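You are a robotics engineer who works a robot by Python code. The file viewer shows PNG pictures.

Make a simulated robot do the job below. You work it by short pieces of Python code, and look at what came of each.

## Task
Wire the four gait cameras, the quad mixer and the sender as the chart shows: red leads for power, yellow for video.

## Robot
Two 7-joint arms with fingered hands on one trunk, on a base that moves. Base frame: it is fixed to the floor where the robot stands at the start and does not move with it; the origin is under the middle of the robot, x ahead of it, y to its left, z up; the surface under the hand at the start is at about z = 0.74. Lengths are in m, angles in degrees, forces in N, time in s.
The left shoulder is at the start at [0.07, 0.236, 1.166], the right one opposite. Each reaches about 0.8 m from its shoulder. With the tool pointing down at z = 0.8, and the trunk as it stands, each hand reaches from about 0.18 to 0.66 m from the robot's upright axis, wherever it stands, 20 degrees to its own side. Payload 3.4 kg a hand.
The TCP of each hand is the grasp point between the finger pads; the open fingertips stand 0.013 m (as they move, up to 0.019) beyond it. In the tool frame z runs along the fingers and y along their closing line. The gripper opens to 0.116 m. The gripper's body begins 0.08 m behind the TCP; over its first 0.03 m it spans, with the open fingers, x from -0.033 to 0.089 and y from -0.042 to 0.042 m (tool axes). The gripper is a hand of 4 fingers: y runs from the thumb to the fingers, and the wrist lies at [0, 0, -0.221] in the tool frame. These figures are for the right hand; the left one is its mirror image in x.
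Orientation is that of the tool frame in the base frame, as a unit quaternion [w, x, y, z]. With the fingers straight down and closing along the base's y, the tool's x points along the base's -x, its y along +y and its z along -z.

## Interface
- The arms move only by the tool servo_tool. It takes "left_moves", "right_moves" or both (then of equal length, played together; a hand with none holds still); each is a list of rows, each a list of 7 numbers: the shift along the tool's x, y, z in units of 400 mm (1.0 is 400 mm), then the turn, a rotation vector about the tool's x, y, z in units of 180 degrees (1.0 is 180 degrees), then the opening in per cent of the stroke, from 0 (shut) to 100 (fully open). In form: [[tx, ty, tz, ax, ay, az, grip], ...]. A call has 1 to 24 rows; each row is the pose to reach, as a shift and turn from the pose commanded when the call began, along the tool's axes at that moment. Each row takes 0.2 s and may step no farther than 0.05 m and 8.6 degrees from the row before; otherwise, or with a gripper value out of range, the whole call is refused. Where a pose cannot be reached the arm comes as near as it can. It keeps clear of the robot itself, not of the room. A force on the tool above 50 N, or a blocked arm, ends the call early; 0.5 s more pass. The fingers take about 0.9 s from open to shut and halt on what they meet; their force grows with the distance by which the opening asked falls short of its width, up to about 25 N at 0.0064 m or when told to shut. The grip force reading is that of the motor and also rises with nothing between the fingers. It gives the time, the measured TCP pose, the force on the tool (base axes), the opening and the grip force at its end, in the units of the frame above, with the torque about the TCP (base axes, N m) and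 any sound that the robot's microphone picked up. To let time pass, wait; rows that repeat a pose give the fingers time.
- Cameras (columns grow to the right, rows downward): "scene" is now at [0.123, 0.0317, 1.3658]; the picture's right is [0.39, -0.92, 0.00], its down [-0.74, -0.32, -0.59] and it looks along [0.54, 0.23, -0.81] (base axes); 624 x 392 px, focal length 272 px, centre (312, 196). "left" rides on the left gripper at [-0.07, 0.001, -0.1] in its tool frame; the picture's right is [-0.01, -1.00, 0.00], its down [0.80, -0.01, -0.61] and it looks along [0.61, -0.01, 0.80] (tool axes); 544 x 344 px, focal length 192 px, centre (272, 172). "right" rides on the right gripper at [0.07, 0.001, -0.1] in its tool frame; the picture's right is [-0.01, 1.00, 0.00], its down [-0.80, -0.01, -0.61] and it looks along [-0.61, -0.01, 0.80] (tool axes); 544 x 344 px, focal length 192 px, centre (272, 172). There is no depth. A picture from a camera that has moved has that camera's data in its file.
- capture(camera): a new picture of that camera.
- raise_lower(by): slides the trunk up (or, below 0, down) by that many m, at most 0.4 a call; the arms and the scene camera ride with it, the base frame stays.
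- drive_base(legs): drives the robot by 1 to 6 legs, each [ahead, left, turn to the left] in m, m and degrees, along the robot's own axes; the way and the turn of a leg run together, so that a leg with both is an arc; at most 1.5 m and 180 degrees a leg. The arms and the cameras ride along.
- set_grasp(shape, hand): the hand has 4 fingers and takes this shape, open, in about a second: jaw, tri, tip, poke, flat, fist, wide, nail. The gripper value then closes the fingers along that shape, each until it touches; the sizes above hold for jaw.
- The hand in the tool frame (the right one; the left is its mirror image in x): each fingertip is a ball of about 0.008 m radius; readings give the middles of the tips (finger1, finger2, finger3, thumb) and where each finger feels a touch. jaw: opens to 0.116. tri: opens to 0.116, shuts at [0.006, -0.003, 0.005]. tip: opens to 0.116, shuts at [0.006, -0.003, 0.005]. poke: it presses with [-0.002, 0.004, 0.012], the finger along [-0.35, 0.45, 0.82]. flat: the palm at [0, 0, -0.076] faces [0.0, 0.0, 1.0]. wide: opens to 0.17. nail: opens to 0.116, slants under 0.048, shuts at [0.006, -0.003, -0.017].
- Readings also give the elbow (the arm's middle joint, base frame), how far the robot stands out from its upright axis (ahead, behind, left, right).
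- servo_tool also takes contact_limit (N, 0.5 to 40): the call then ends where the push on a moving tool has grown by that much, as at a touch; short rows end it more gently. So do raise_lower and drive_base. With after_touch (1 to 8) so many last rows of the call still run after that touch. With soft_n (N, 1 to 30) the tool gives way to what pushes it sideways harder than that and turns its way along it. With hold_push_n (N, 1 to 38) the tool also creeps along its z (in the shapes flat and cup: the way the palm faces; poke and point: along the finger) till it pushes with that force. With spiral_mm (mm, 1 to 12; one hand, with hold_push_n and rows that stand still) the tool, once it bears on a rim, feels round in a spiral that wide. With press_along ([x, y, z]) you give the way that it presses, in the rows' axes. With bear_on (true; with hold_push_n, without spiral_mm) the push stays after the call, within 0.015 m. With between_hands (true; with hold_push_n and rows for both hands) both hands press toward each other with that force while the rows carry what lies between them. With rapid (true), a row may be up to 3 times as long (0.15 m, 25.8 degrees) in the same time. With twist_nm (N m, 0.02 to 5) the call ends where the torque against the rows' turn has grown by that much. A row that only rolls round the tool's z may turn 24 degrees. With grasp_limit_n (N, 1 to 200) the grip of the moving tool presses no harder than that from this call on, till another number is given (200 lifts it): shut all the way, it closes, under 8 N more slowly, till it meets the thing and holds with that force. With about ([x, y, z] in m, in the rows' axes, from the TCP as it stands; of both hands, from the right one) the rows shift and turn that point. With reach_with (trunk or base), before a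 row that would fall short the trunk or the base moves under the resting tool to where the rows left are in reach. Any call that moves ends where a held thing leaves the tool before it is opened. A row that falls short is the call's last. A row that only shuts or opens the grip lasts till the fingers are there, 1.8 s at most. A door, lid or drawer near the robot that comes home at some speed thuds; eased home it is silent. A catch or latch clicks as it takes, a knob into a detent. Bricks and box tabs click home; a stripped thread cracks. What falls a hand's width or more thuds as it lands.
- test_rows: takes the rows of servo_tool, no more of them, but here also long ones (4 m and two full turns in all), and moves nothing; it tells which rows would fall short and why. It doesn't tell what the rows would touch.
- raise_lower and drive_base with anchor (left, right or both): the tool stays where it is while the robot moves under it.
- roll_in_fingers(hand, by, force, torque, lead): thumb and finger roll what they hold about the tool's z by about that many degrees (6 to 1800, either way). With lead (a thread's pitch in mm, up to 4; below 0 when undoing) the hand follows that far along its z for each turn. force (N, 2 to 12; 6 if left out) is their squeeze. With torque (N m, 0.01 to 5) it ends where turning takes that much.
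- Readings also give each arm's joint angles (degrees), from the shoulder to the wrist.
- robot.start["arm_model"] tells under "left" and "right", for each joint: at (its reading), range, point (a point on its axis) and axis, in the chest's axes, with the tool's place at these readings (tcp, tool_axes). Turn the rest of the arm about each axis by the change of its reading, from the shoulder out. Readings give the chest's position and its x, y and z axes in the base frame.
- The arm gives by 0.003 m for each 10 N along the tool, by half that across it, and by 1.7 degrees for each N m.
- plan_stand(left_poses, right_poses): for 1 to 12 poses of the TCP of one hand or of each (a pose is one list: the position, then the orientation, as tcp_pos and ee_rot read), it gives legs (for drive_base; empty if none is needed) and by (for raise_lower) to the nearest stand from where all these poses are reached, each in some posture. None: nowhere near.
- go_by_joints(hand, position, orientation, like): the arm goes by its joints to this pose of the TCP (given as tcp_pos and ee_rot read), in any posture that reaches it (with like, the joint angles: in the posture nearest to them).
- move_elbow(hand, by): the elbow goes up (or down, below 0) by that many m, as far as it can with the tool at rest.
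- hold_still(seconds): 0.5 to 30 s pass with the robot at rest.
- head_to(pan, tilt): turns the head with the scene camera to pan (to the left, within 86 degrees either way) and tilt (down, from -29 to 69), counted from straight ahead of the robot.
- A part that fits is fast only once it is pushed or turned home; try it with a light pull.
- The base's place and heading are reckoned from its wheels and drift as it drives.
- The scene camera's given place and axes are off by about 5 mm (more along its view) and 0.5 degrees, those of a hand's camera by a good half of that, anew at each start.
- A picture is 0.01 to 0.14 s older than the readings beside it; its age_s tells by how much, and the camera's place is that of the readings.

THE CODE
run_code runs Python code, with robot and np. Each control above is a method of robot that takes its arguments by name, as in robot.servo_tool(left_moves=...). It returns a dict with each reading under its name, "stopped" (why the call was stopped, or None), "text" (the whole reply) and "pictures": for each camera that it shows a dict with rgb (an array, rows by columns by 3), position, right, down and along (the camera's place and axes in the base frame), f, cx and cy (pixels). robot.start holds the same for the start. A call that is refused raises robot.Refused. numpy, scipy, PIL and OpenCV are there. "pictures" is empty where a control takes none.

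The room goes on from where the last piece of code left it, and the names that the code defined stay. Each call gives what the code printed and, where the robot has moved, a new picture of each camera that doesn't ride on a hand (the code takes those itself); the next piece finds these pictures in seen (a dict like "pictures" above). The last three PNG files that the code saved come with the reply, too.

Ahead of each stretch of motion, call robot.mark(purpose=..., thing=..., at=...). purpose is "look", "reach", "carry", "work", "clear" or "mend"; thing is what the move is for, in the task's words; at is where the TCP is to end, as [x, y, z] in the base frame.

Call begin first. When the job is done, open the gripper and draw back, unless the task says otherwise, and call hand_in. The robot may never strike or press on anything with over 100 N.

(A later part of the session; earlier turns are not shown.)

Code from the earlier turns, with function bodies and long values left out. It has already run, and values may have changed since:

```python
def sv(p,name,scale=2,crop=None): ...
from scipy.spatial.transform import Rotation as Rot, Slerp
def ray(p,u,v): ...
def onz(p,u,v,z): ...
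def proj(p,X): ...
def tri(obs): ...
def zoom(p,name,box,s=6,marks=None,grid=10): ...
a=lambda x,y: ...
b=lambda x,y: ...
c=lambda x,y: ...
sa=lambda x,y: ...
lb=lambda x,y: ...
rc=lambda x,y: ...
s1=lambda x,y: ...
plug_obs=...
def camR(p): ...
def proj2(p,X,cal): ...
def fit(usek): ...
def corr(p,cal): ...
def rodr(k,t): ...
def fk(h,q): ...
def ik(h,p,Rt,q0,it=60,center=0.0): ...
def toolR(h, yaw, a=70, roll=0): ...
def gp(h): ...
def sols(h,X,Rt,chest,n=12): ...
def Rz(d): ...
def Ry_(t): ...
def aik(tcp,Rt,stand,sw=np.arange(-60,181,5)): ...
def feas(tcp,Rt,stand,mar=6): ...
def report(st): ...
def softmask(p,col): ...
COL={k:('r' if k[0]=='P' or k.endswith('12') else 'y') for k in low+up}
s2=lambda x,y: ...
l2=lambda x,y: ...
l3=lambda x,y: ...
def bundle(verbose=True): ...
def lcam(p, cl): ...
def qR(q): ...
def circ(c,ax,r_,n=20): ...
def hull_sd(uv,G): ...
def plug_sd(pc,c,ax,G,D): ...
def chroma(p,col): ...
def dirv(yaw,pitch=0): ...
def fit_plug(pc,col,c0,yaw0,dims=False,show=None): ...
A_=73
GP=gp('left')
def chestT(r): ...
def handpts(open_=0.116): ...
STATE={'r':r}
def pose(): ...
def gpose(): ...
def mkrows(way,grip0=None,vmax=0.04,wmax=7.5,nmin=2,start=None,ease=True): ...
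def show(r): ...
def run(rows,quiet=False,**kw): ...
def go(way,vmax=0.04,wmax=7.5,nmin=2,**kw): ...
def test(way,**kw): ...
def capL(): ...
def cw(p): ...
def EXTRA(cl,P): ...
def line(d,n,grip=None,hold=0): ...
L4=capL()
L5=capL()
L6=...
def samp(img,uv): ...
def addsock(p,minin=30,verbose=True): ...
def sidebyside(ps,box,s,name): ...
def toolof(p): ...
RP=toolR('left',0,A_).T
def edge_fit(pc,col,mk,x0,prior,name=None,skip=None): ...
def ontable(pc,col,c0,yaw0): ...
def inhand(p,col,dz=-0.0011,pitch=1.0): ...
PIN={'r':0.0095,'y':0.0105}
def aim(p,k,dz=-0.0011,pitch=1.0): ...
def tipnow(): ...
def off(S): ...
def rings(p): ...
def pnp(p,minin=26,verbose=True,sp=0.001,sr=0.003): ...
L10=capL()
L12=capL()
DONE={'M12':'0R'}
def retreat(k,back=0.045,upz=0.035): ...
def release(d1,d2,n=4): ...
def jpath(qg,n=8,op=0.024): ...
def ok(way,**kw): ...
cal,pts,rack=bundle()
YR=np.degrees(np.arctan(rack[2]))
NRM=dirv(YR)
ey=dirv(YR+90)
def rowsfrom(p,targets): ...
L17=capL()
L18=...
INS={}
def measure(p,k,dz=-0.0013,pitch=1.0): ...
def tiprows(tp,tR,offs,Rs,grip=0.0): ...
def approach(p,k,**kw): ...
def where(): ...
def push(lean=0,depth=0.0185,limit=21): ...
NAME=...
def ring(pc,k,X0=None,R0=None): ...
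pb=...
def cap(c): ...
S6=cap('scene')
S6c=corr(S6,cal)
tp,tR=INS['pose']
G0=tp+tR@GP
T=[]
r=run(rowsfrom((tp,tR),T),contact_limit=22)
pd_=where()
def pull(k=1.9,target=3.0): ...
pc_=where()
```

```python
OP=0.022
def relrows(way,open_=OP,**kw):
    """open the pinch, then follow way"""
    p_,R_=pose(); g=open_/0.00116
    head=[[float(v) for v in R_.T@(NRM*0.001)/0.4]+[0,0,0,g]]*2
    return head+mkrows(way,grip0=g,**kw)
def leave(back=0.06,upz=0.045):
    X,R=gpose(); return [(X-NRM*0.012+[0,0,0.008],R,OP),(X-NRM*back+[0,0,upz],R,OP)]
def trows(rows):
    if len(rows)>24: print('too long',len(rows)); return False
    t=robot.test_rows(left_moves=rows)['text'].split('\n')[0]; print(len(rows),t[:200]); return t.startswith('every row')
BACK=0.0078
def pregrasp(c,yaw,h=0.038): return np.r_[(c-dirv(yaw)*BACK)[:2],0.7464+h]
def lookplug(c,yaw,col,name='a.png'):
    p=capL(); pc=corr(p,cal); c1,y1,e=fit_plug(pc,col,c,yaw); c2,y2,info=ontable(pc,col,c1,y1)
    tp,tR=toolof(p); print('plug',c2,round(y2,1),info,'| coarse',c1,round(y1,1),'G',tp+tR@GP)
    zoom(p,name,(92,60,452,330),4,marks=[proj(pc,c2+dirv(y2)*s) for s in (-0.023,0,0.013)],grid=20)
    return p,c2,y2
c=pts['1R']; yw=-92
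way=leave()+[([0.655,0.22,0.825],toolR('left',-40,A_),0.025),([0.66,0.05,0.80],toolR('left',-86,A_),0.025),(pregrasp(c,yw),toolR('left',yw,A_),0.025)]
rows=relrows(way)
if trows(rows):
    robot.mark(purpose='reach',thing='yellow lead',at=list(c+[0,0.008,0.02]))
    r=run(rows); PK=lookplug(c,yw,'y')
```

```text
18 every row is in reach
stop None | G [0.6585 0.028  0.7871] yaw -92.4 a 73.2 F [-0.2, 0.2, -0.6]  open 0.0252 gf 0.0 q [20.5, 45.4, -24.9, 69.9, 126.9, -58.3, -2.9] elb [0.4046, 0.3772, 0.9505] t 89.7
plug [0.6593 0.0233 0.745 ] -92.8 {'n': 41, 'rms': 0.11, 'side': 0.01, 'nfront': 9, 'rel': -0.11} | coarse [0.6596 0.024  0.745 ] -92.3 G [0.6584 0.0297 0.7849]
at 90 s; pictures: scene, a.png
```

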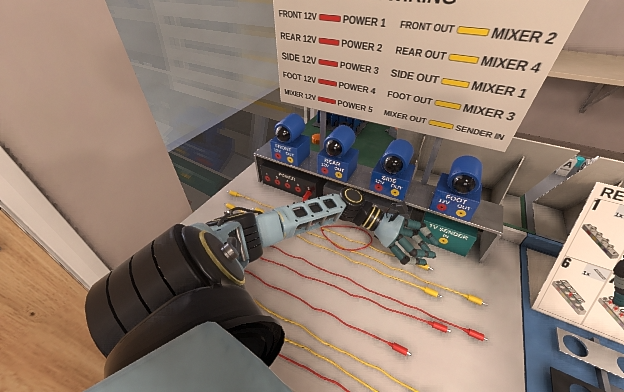

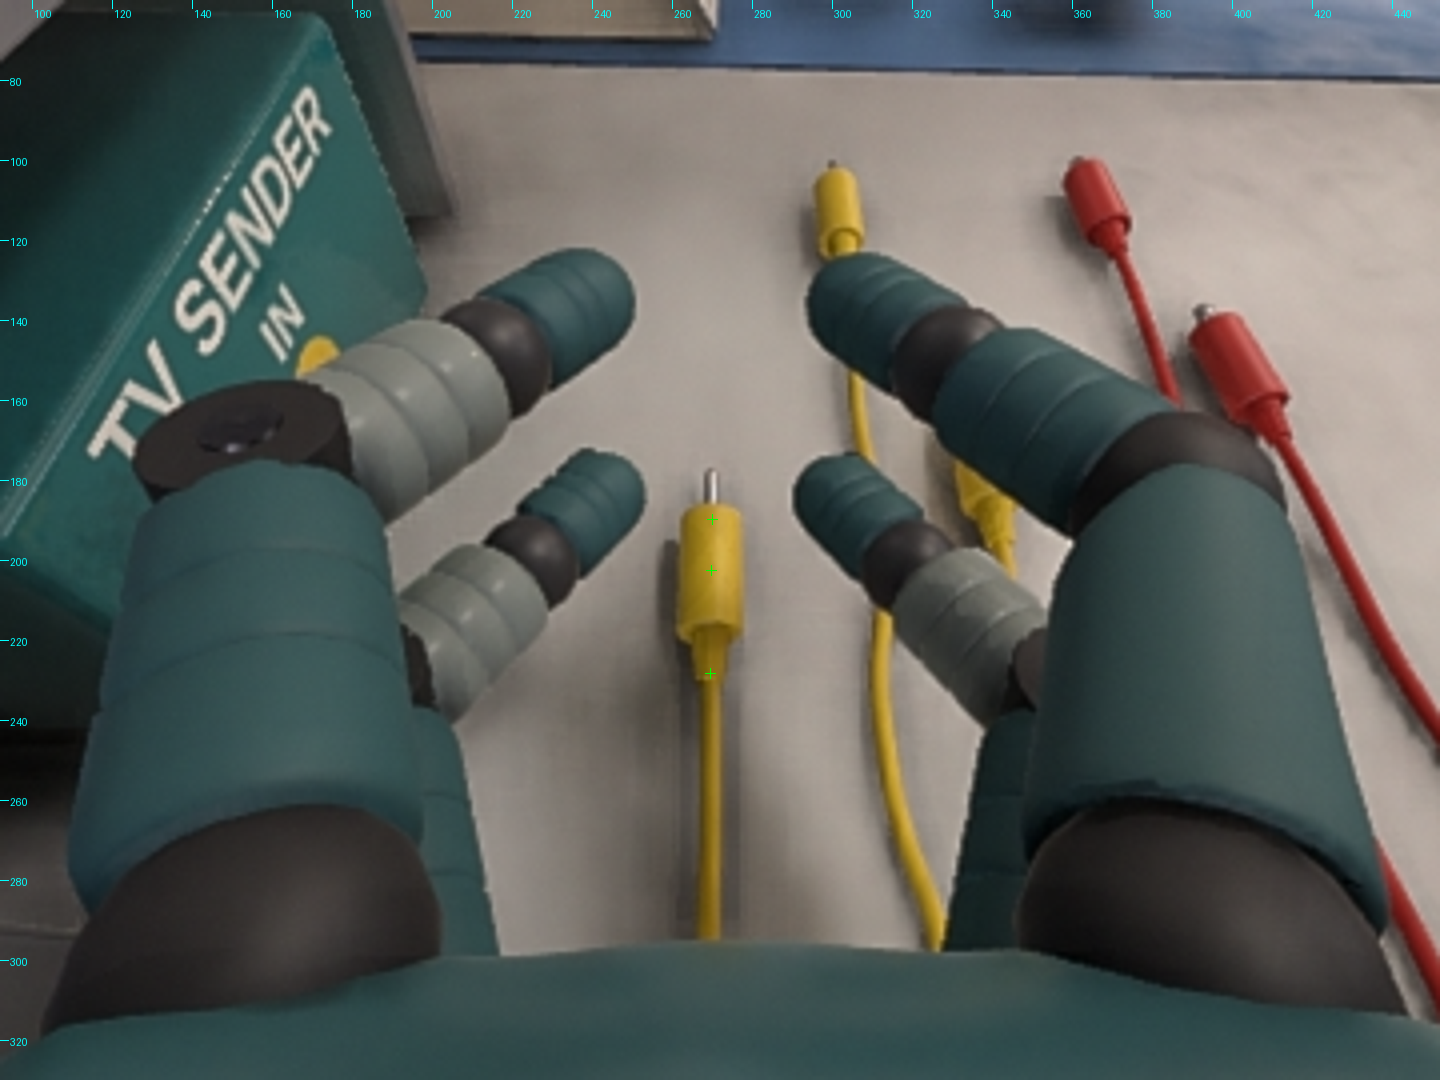

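```python
PIN['y']=0.012
def descend(PK,dyaw=0,op=0.024,back=BACK,side=0,zlow=0.7435):
    p,c,yw=PK; Rg=toolR('left',yw+dyaw,A_); Xg=c-dirv(yw)*back+dirv(yw+90)*side
    tp,tR=toolof(p); G0=tp+tR@GP; sl=Slerp([0,1],Rot.from_matrix([tR,Rg])); T=[]
    for f,z in [(0.5,G0[2]-(G0[2]-0.752)*0.3),(1,G0[2]-(G0[2]-0.752)*0.62),(1,0.7535),(1,0.7505)]+[(1,z) for z in np.arange(0.749,zlow-1e-4,-0.0011)]:
        T.append((np.r_[(G0+(Xg-G0)*f)[:2],z],sl(f).as_matrix(),op))
    r=run(rowsfrom(p,T),contact_limit=2); return r
def grasp(col):
    r=run([[0,0,0,0,0,0,0]]); print('   tips',r['left_fingertips'])
    p=capL(); c,ax,x,info=inhand(p,col,-0.0013,0); print('   inhand',x*1000,info); INS['pg']=p
    t=np.array(r['left_fingertips']); return 0.019<t[1,1]-t[2,1]<0.028 and 0.003<x[0]<0.0115
def preins(k,gap=0.077): return pts[k]-NRM*gap+[0,0,0.001]
def carry(way,k,**kw):
    rows=mkrows(way,**kw)
    if not trows(rows): return None
    robot.mark(purpose='carry',thing=('red' if COL[k]=='r' else 'yellow')+' lead to '+NAME[k],at=list(pts[k]-NRM*0.021+[0,0,0.018]))
    run(rows); p=capL(); pc=corr(p,cal)
    zoom(p,'a.png',(0,0,544,344),3,marks=[proj(pc,pts[k])],grid=20); return p
r=descend(PK)
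if abs(gpose()[0][2]-0.7464)<0.002 and grasp('y'):
    X,R=gpose()
    way=[(X+[0,0.002,0.025],R,0),([0.668,0.10,0.795],toolR('left',-45,A_),0),(preins('M4'),toolR('left',YR,A_),0)]
    LP=carry(way,'M4')
    if LP is not None: measure(LP,'M4'); sidebyside([INS['pg'],LP],(252,140,292,220),12,'b.png')
```

```text
stop stopped in row 10 (left hand): the force on the tool changed by as much as was asked; the commanded pose now lies on the row's line, as far along as the tool got | G [0.6607 0.0302 0.7459] yaw -92.7 a 73.1 F [0.1, -0.4, 1.2]  open 0.0249 gf 0.0 q [22.7, 40.0, -25.3, 59.1, 126.0, -62.3, -10.0] elb [0.4069, 0.3555, 0.9377] t 93.0
    left_touch [None, [0.0257, 0.0203, 0.0055], [0.0257, -0.0207, 0.0073], None]
    stopped in row 10 (left hand) the force on the tool changed by as much as was asked; the commanded pose now lies on the row's line, as far along as the tool got
stop None | G [0.6608 0.0301 0.7459] yaw -92.7 a 73.1 F [-0.4, 0.0, 0.6] [-0.24, 0.02, 1.15] open 0.0041 gf 25.1 q [22.7, 40.0, -25.3, 59.1, 126.0, -62.3, -10.0] elb [0.4069, 0.3555, 0.9377] t 94.8
    left_touch [None, [0.0193, 0.0089, 0.0041], [0.0191, -0.0053, 0.0043], None]
   tips [[-0.0183, 0.0051, 0.0042], [0.0192, 0.0122, 0.0035], [0.0188, -0.0107, 0.0042], [-0.0187, -0.0053, 0.0034]]
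   inhand [8.0439 0.2196 0.5095] {'n': 27, 'rms': 0.24, 'side': 0.02, 'nfront': 9, 'rel': -0.4}
14 every row is in reach
stop None | G [0.6765 0.162  0.7704] yaw -3.0 a 73.3 F [0.1, 0.0, 0.6]  open 0.0043 gf 24.7 q [-6.7, 49.5, -29.6, 112.1, 140.4, 62.0, 4.3] elb [0.3329, 0.4385, 0.9379] t 98.1
    left_touch [None, [0.0194, 0.0083, 0.0041], [0.0191, -0.0058, 0.0044], None]
pnp ['M1', 'M2', 'M3', 'M4', 'MOUT', 'SEND'] dpos [-1.0096  0.1028 -0.6734] drot [-0.1904  0.1173  0.0268] rms px 0.05
inhand s,y,yaw [8.0469 0.705  1.0322] {'n': 28, 'rms': 0.18, 'side': -0.16, 'nfront': 9, 'rel': -0.17} own [0.   0.03 0.05] | tip->socket [44.462  -1.4628  0.287 ] plug yaw -1.8 pitch 1.2
at 98 s; pictures: scene, a.png, b.png
```

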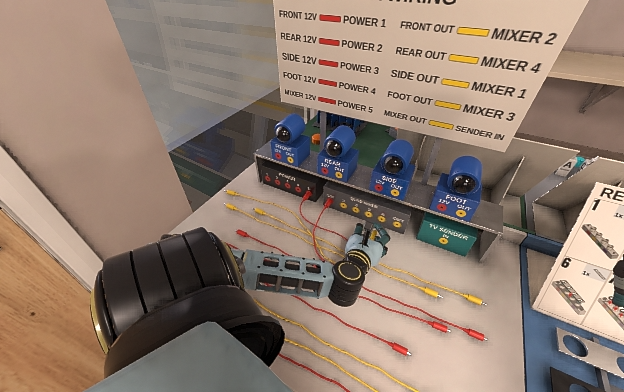

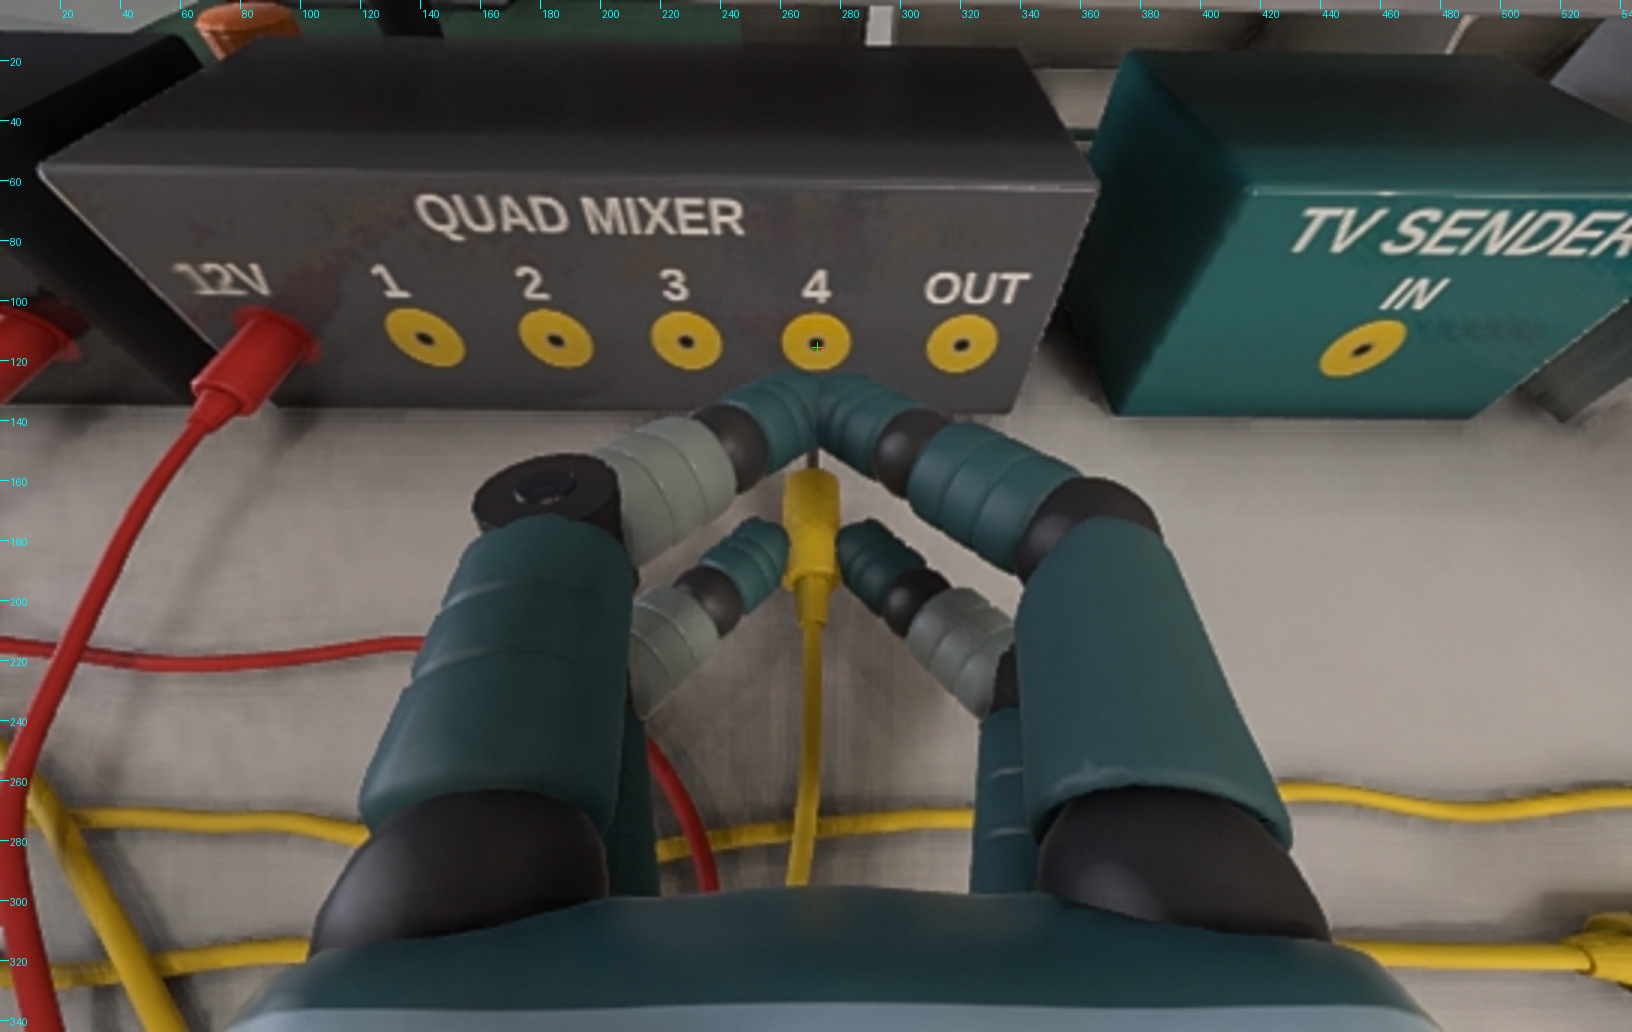

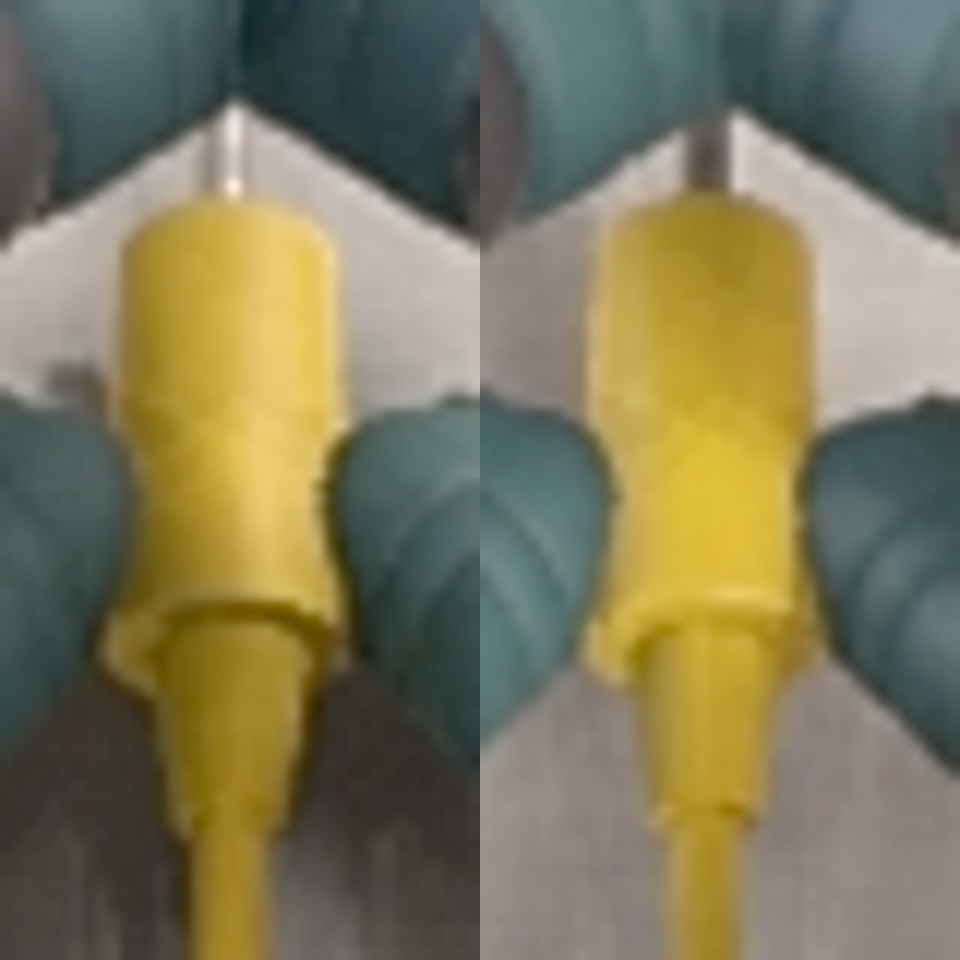

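```python
def inhand(p,col,dz=-0.0013,pitch=1.0):
    Lt=lcam(p,cal); Lt['rgb']=p['rgb']
    def mk(x):
        ax=RP@dirv(x[2]*1000,pitch); return GP+RP@np.array([0,x[1],dz])+ax*x[0],ax
    x,info,E=edge_fit(Lt,col,mk,[0.008,0,0],lambda x:[x[2]/0.0003])
    c,ax=mk(x); return c,ax,x,info
def push(lean=6,limit=23,extra=0.009):
    tp,tR=INS['pose']; k=INS['k']; e=INS['e']; G0=tp+tR@GP; pin=PIN[COL[k]]; depth=pin+extra
    ds=[-0.001,0.002]+list(np.linspace(0.005,depth,6))+[depth,depth]; T=[]
    for d_ in ds:
        f=np.clip((d_-0.005)/(pin-0.001),0,1); R=Rot.from_rotvec(-ey*np.radians(lean*f)).as_matrix()@tR
        T.append((G0+Rz(YR)@np.array([e[0]+d_,e[1],e[2]]),R,STATE['grip']*0.00116))
    robot.mark(purpose='work',thing=('red' if COL[k]=='r' else 'yellow')+' lead into '+NAME[k],at=list(pts[k]-NRM*0.021+[0,0,0.018]))
    r=run(rowsfrom((tp,tR),T),contact_limit=limit); print('   moment',r['left_moment']); return r
def insert(LP,k,lead,lean=6,**kw):
    pa=approach(LP,k,**kw)
    if np.abs(INS['e'][1:]).max()>0.002: print('OFF LINE'); return False
    r=push(lean); DONE[k]=lead; pb=where(); F=-(np.array(r['left_contact_force'])@NRM); deep=-INS['e'][0]
    good=deep>PIN[COL[k]]-0.0005 and F>14 and r['left_moment'][1]>0.013*F
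    ims=[pa,pb]
    if good: print('PULL',pull()); ims.append(where())
    else: print('NOT SURE',deep,F)
    sidebyside(ims,(247,140,297,220),10,'b.png'); return good
insert(LP,'M4','1R')
S7=cap('scene'); S7c=corr(S7,cal); zoom(S7,'a.png',(200,160,510,330),5,marks=[proj(S7c,pts[k]) for k in plug_obs])
```

```text
pnp ['M1', 'M2', 'M3', 'M4', 'MOUT', 'SEND'] dpos [-1.0096  0.1028 -0.6734] drot [-0.1904  0.1173  0.0268] rms px 0.05
inhand s,y,yaw [8.0468 0.7177 0.81  ] {'n': 28, 'rms': 0.19, 'side': -0.16, 'nfront': 9, 'rel': -0.17} own [0.   0.03 0.05] | tip->socket [44.4598 -1.3475  0.2869] plug yaw -2.1 pitch 1.2
stop None | G [0.7163 0.158  0.7713] yaw -3.8 a 73.2 F [-0.1, 0.1, -0.2]  open 0.0043 gf 25.1 q [-0.8, 48.3, -29.2, 105.1, 143.8, 56.3, 2.1] elb [0.3461, 0.4232, 0.9368] t 99.4
    left_touch [None, [0.0193, 0.0077, 0.0041], [0.019, -0.0067, 0.0045], None]
pnp ['M1', 'M2', 'SEND'] dpos [-0.2339 -0.387   0.8548] drot [-0.0295 -0.0299  0.0211] rms px 0.02
   tip->socket [4.0986 0.5743 0.0752]
stop None | G [0.7339 0.158  0.7718] yaw -4.0 a 78.1 F [-17.1, 2.4, -0.3] [-16.2, 2.6, -0.3] open 0.0043 gf 25.6 q [1.1, 45.5, -29.8, 98.8, 135.3, 52.7, 7.2] elb [0.3442, 0.4105, 0.9258] t 101.6
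    left_touch [None, [0.0198, 0.0081, 0.0039], [0.0186, -0.0062, 0.0043], None]
    heard snap
   moment [0.04, 0.36, 0.04]
pnp ['M1', 'SEND'] dpos [-1.0629 -0.4799 -0.1033] drot [-0.0811  0.0613 -0.0462] rms px 0.00
   tip->socket [-13.1882   0.2112  -2.8169]
stop None | G [0.7325 0.1579 0.7712] yaw -4.0 a 78.8 F [1.7, 1.9, 0.3] [-0.54, 1.01, 1.07] open 0.0042 gf 25.2 q [0.2, 45.5, -29.6, 99.6, 133.8, 53.3, 8.1] elb [0.3442, 0.4119, 0.9259] t 102.5
    left_touch [None, [0.0187, 0.0081, 0.0047], [0.0188, -0.0062, 0.003], None]
PULL 1.5967620376152523
pnp ['M1', 'SEND'] dpos [-0.6774  0.3234  1.2553] drot [-0.0454 -0.0175  0.0577] rms px 0.01
   tip->socket [-11.9669  -0.0092  -3.0219]
at 103 s; pictures: scene, b.png, a.png
```

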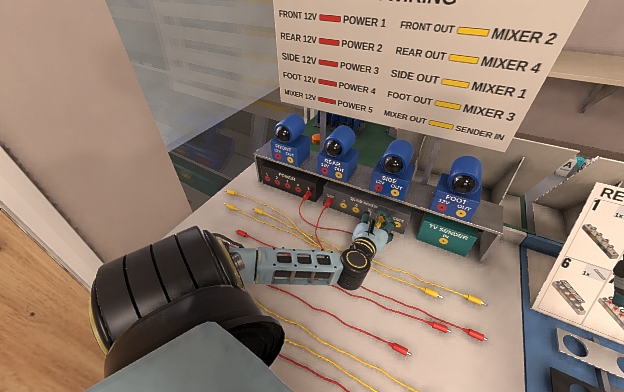

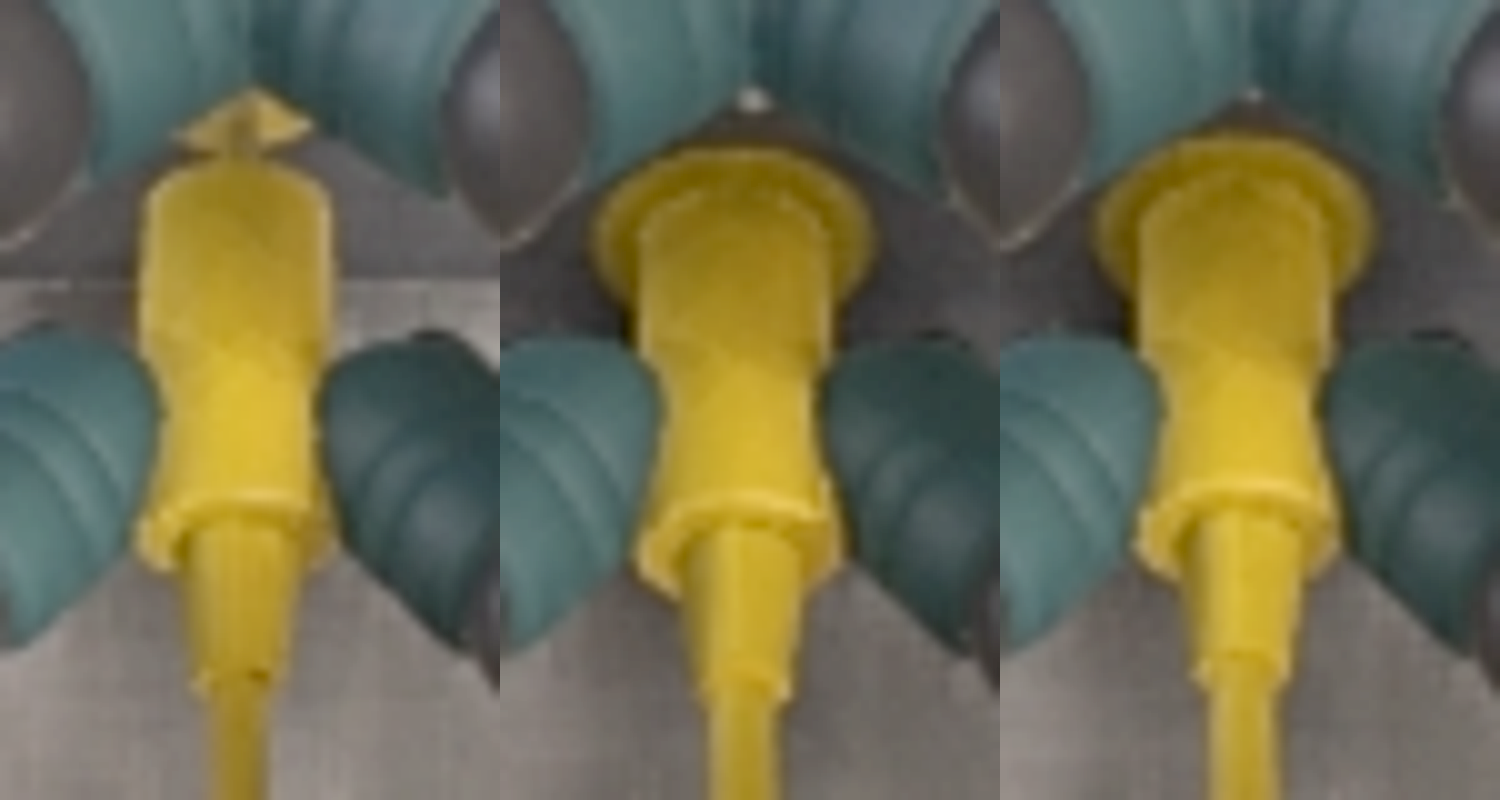

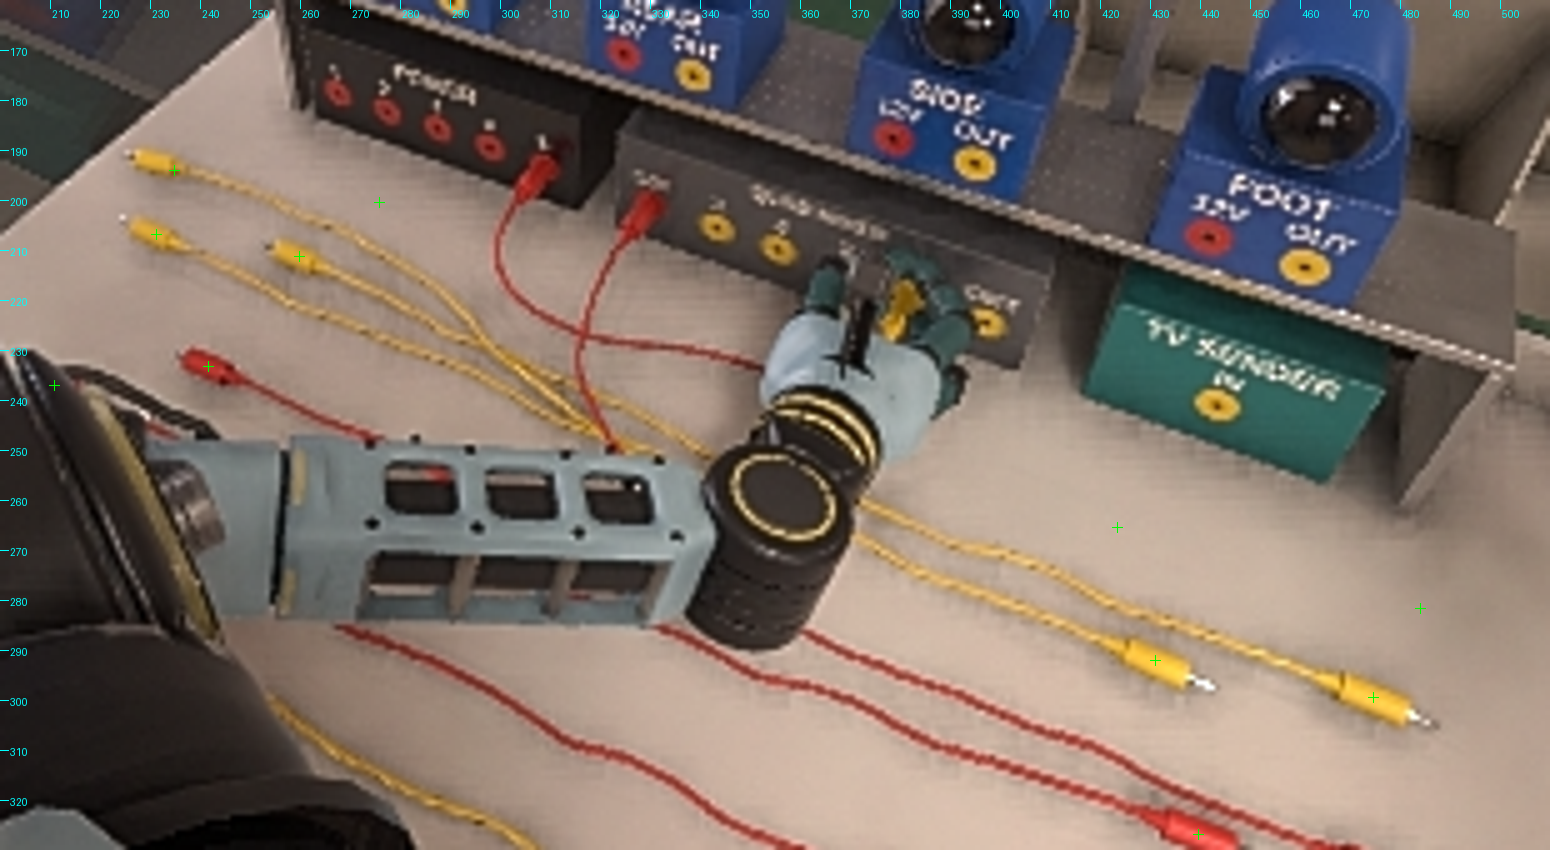

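```python
def toplug(c,yw,mid,col,thing,h=0.038,back=0.06,upz=0.045):
    way=leave(back,upz)+mid+[(pregrasp(c,yw,h),toolR('left',yw,A_),0.025)]
    rows=relrows(way)
    if not trows(rows): return None
    robot.mark(purpose='reach',thing=thing,at=list(c+[0,0,0.02]))
    run(rows); return lookplug(c,yw,col)
PK=toplug(pts['2R'],-93,[([0.635,0.0,0.815],toolR('left',-55,A_),0.025),([0.617,-0.08,0.80],toolR('left',-88,A_),0.025)],'y','second yellow lead')
S7=cap('scene'); S7c=corr(S7,cal); zoom(S7,'b.png',(200,160,510,330),5)
```

```text
17 every row is in reach
stop None | G [ 0.6153 -0.0924  0.7852] yaw -92.8 a 73.4 F [0.4, 0.0, -0.5]  open 0.0249 gf 0.1 q [36.4, 43.4, -55.0, 74.8, 138.7, -36.7, -3.7] elb [0.4372, 0.3413, 0.9662] t 106.4
plug [ 0.6144 -0.1013  0.745 ] -93.8 {'n': 41, 'rms': 0.11, 'side': -0.04, 'nfront': 9, 'rel': -0.14} | coarse [ 0.6148 -0.1005  0.745 ] -93.6 G [ 0.6149 -0.0921  0.7837]
at 106 s; pictures: scene, a.png, b.png
```

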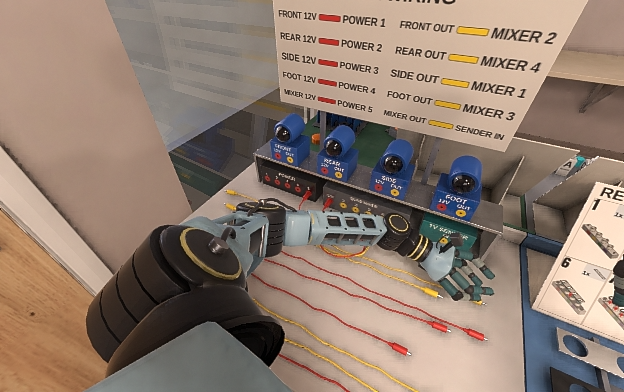

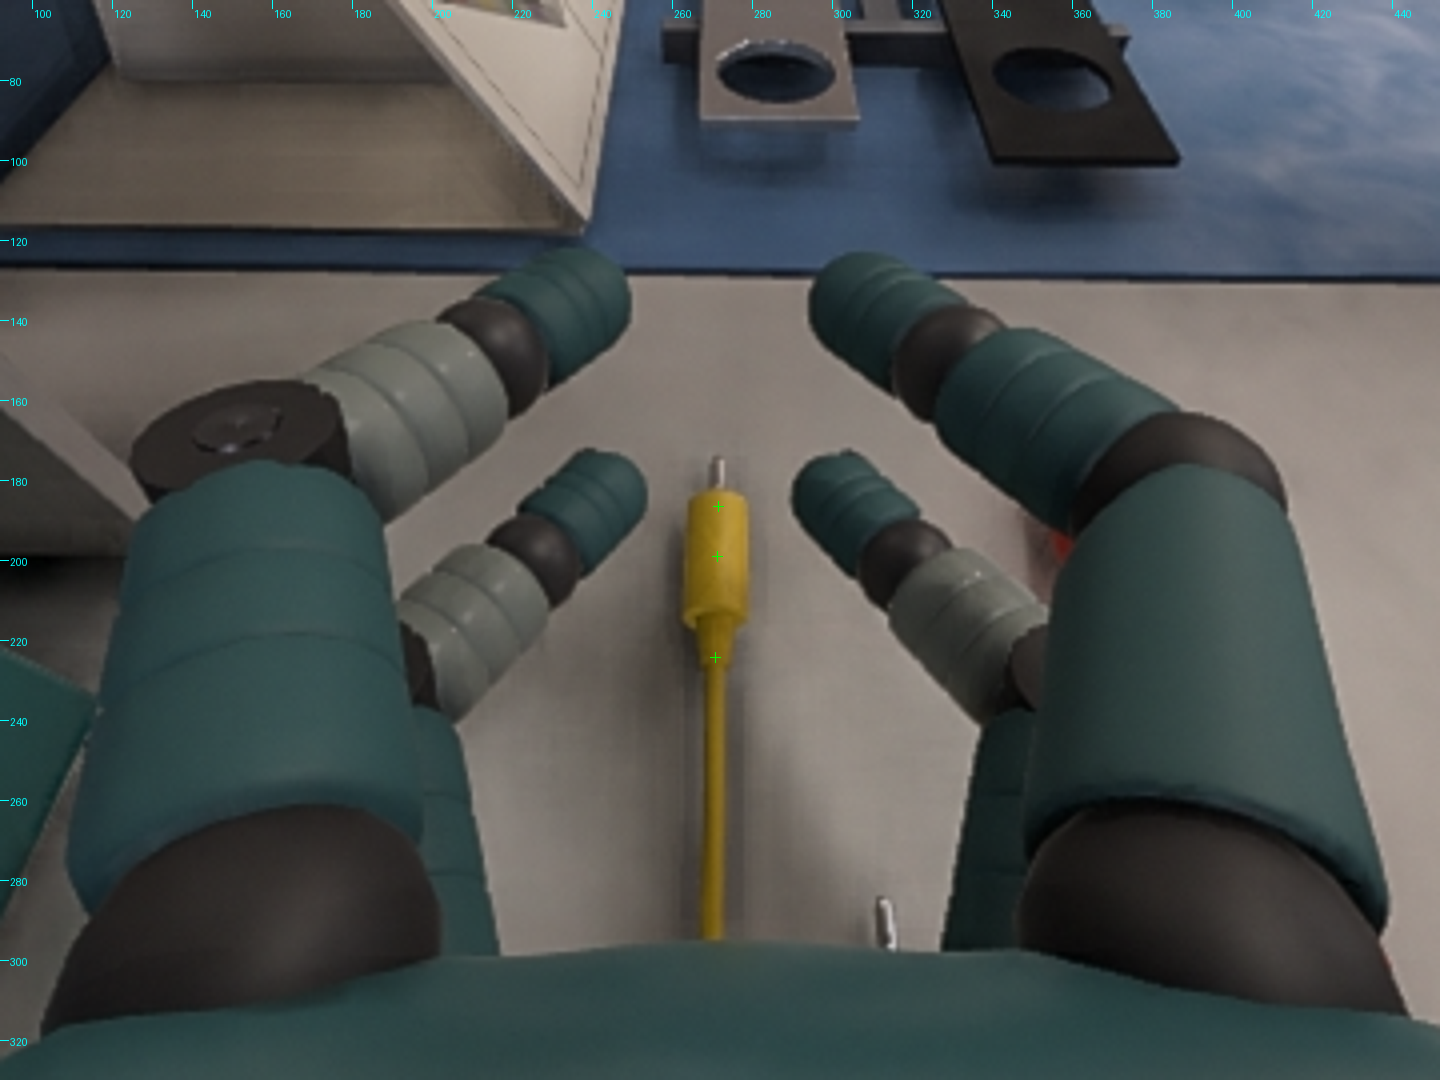

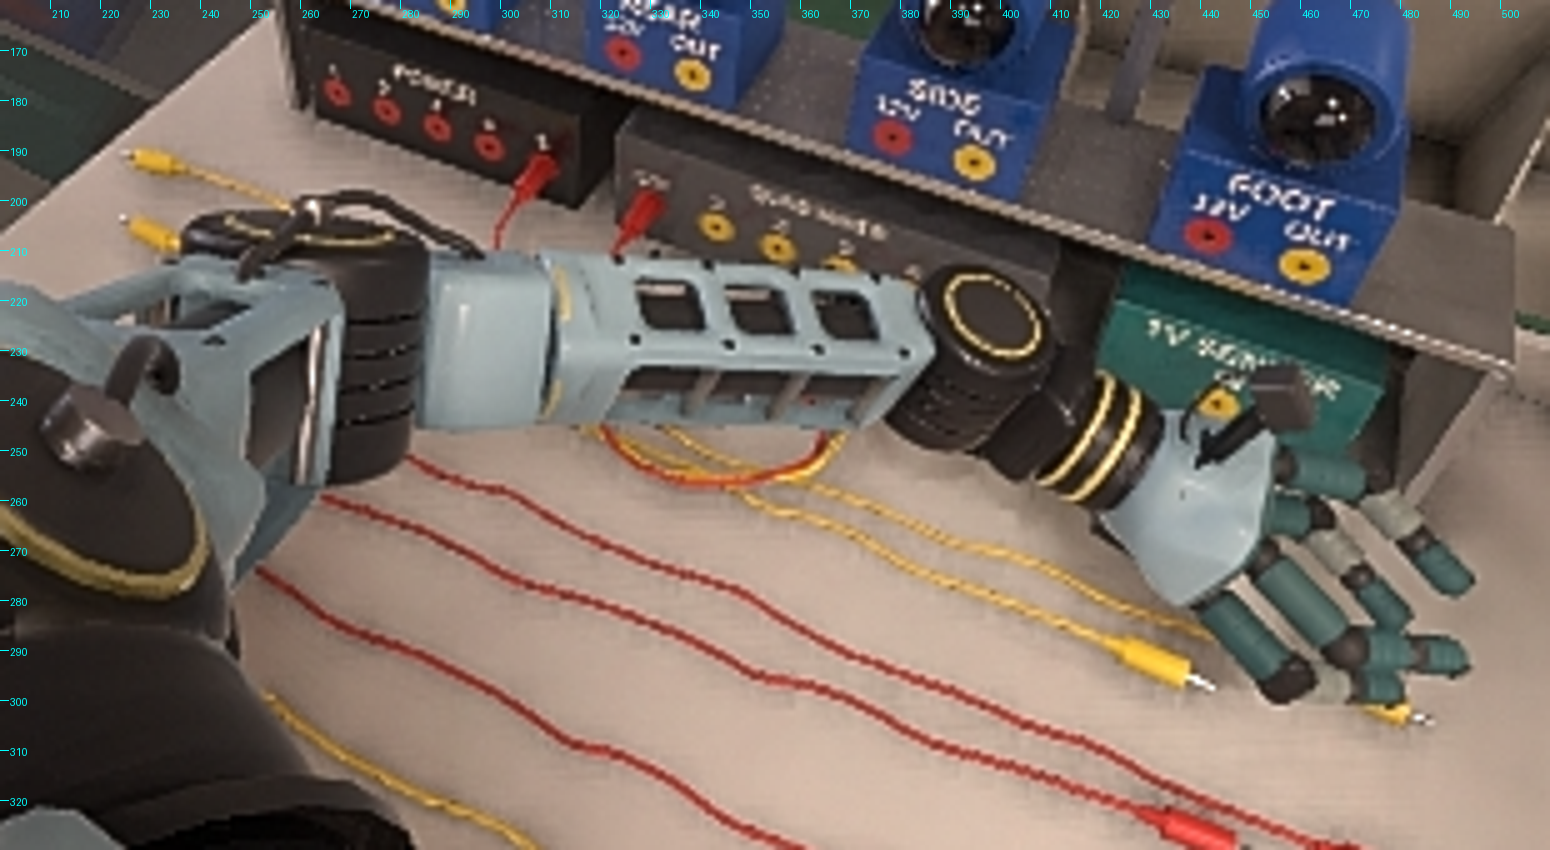

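```python
r=descend(PK); LP=None
if abs(gpose()[0][2]-0.7464)<0.002 and grasp('y'):
    X,R=gpose()
    way=[(X+[0.002,0.002,0.025],R,0),([0.648,-0.05,0.79],toolR('left',-45,A_),0),(preins('SEND'),toolR('left',YR,A_),0)]
    LP=carry(way,'SEND')
    if LP is not None: measure(LP,'SEND'); sidebyside([INS['pg'],LP],(252,140,292,220),10,'b.png')
```

```text
stop stopped in row 10 (left hand): the force on the tool changed by as much as was asked; the commanded pose now lies on the row's line, as far along as the tool got | G [ 0.6158 -0.0935  0.7459] yaw -94.0 a 72.9 F [0.2, 0.4, 0.8]  open 0.0245 gf 0.0 q [35.1, 37.5, -53.4, 65.2, 138.6, -41.4, -9.7] elb [0.4277, 0.3174, 0.9485] t 109.5
    left_touch [None, [0.0263, 0.0203, 0.0072], [0.0262, -0.0201, 0.0072], None]
    stopped in row 10 (left hand) the force on the tool changed by as much as was asked; the commanded pose now lies on the row's line, as far along as the tool got
stop None | G [ 0.6156 -0.0938  0.7462] yaw -94.0 a 72.9 F [0.0, -0.5, 0.6] [-0.09, -0.05, 1.2] open 0.0024 gf 25.1 q [35.1, 37.5, -53.4, 65.2, 138.6, -41.3, -9.7] elb [0.4277, 0.3174, 0.9485] t 111.2
    left_touch [None, [0.0192, 0.0072, 0.0055], [0.0192, -0.0069, 0.0052], None]
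   tips [[-0.0188, 0.0057, 0.0035], [0.0195, 0.012, 0.0047], [0.0187, -0.0117, 0.0054], [-0.0186, -0.004, 0.0022]]
   inhand [ 6.4403 -0.3606  0.2715] {'n': 25, 'rms': 0.28, 'side': -0.09, 'nfront': 9, 'rel': -0.44}
14 every row is in reach
stop None | G [ 0.6681 -0.0091  0.7711] yaw -3.1 a 72.9 F [0.2, 0.0, 0.2]  open 0.0018 gf 24.8 q [33.6, 32.0, -68.1, 93.0, 149.1, 80.6, 7.1] elb [0.4151, 0.2978, 0.9261] t 115.5
    left_touch [None, [0.0191, 0.0061, 0.0044], [0.0192, -0.0073, 0.0053], None]
pnp ['M3', 'MOUT', 'SEND'] dpos [-0.5935 -0.8421 -1.1472] drot [-0.2337  0.1239 -0.062 ] rms px 0.02
inhand s,y,yaw [ 4.7586 -0.2955  0.8224] {'n': 24, 'rms': 0.08, 'side': 0.02, 'nfront': 9, 'rel': 0.03} own [ 0.    0.02 -0.01] | tip->socket [46.3428  0.0991  0.1657] plug yaw -2.2 pitch 0.8
at 116 s; pictures: scene, a.png, b.png
```

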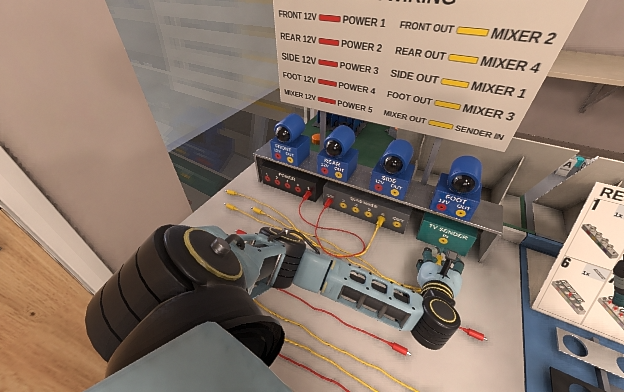

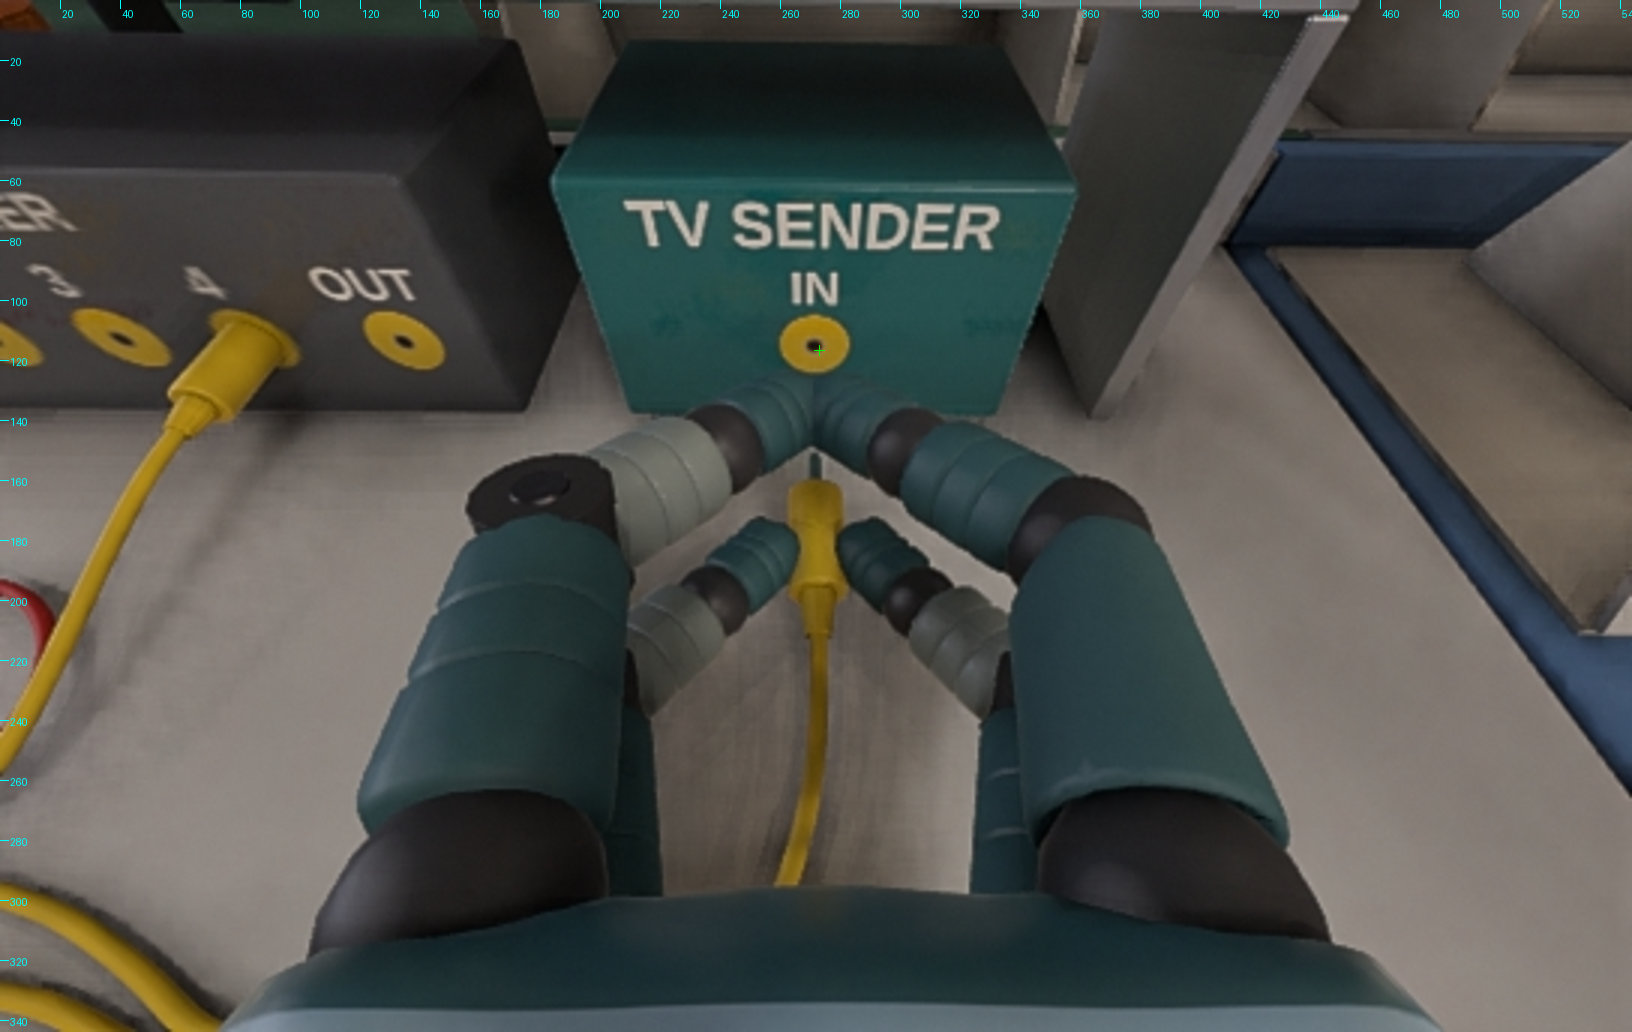

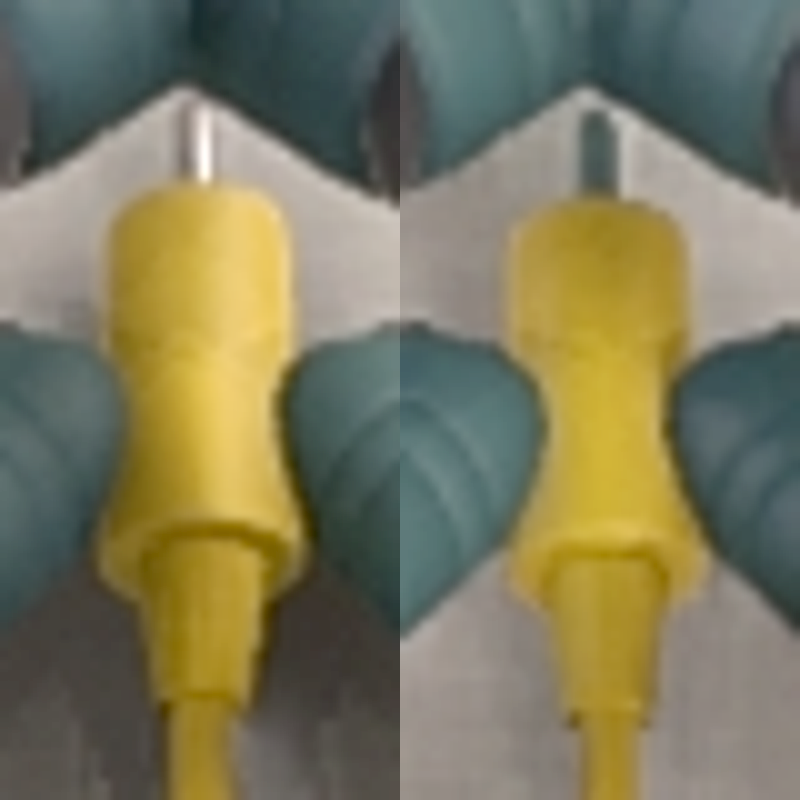

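```python
print(STATE['r']['left_fingertips'])
def inhand2(p,col,pitch=1.0):
    Lt=lcam(p,cal); Lt['rgb']=p['rgb']
    def mk(x):
        ax=RP@dirv(x[2]*1000,pitch+x[4]*1000); return GP+RP@np.array([0,x[1],x[3]])+ax*x[0],ax
    x,info,E=edge_fit(Lt,col,mk,[0.008,0,0,-0.001,0],lambda x:[x[2]/0.001,x[4]/0.0005])
    return np.round(x*1000,2),info
for n,p,col in [('L4',L4,'r'),('L5',L5,'r'),('L6',L6,'r'),('L17',L17,'r'),('L18',L18,'r'),('pg',INS['pg'],'y'),('LP',LP,'y')]: print(n,inhand2(p,col))
ps=[capL() for _ in range(4)]
for p in ps: print(inhand2(p,'y'))
avg=dict(LP); avg['rgb']=np.mean([p['rgb'] for p in ps+[LP]],0)
sidebyside([INS['pg'],avg,L6],(247,145,297,220),10,'b.png')
S8=cap('scene'); zoom(S8,'a.png',(400,230,480,310),12)
```

```text
[[-0.0188, 0.0057, 0.0035], [0.0187, 0.0118, 0.0035], [0.0187, -0.0117, 0.0054], [-0.0186, -0.004, 0.0022]]
L4 (array([ 7.13,  0.49, -4.23,  0.75, -0.16]), {'n': 41, 'rms': 0.14, 'side': 0.03, 'nfront': 9, 'rel': -0.17})
L5 (array([ 4.16, -0.19, -1.96,  3.45, -0.01]), {'n': 28, 'rms': 0.09, 'side': 0.03, 'nfront': 9, 'rel': -0.06})
L6 (array([ 6.43,  0.03, -0.05,  0.72, -0.09]), {'n': 29, 'rms': 0.14, 'side': 0.03, 'nfront': 9, 'rel': -0.09})
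L17 (array([ 4.  ,  1.6 ,  5.24,  2.46, -0.07]), {'n': 27, 'rms': 0.08, 'side': -0.01, 'nfront': 9, 'rel': 0.0})
L18 (array([ 4.5 ,  1.59,  0.82,  2.1 , -0.08]), {'n': 26, 'rms': 0.15, 'side': -0.0, 'nfront': 9, 'rel': -0.01})
pg (array([ 4.12, -0.32,  0.53,  1.31, -0.1 ]), {'n': 25, 'rms': 0.12, 'side': 0.08, 'nfront': 9, 'rel': -0.15})
LP (array([ 4.95, -0.3 ,  0.93, -1.53, -0.01]), {'n': 24, 'rms': 0.07, 'side': -0.0, 'nfront': 9, 'rel': 0.0})
(array([ 5.06, -0.31,  0.93, -1.7 , -0.03]), {'n': 24, 'rms': 0.06, 'side': 0.0, 'nfront': 9, 'rel': -0.01})
(array([ 5.24, -0.3 ,  0.96, -1.87, -0.03]), {'n': 24, 'rms': 0.08, 'side': -0.0, 'nfront': 9, 'rel': -0.0})
(array([ 5.14, -0.32,  0.94, -1.76, -0.02]), {'n': 24, 'rms': 0.07, 'side': 0.0, 'nfront': 9, 'rel': -0.01})
(array([ 5.15, -0.3 ,  0.97, -1.78, -0.02]), {'n': 24, 'rms': 0.08, 'side': 0.01, 'nfront': 9, 'rel': -0.02})
at 116 s; pictures: b.png, a.png
```

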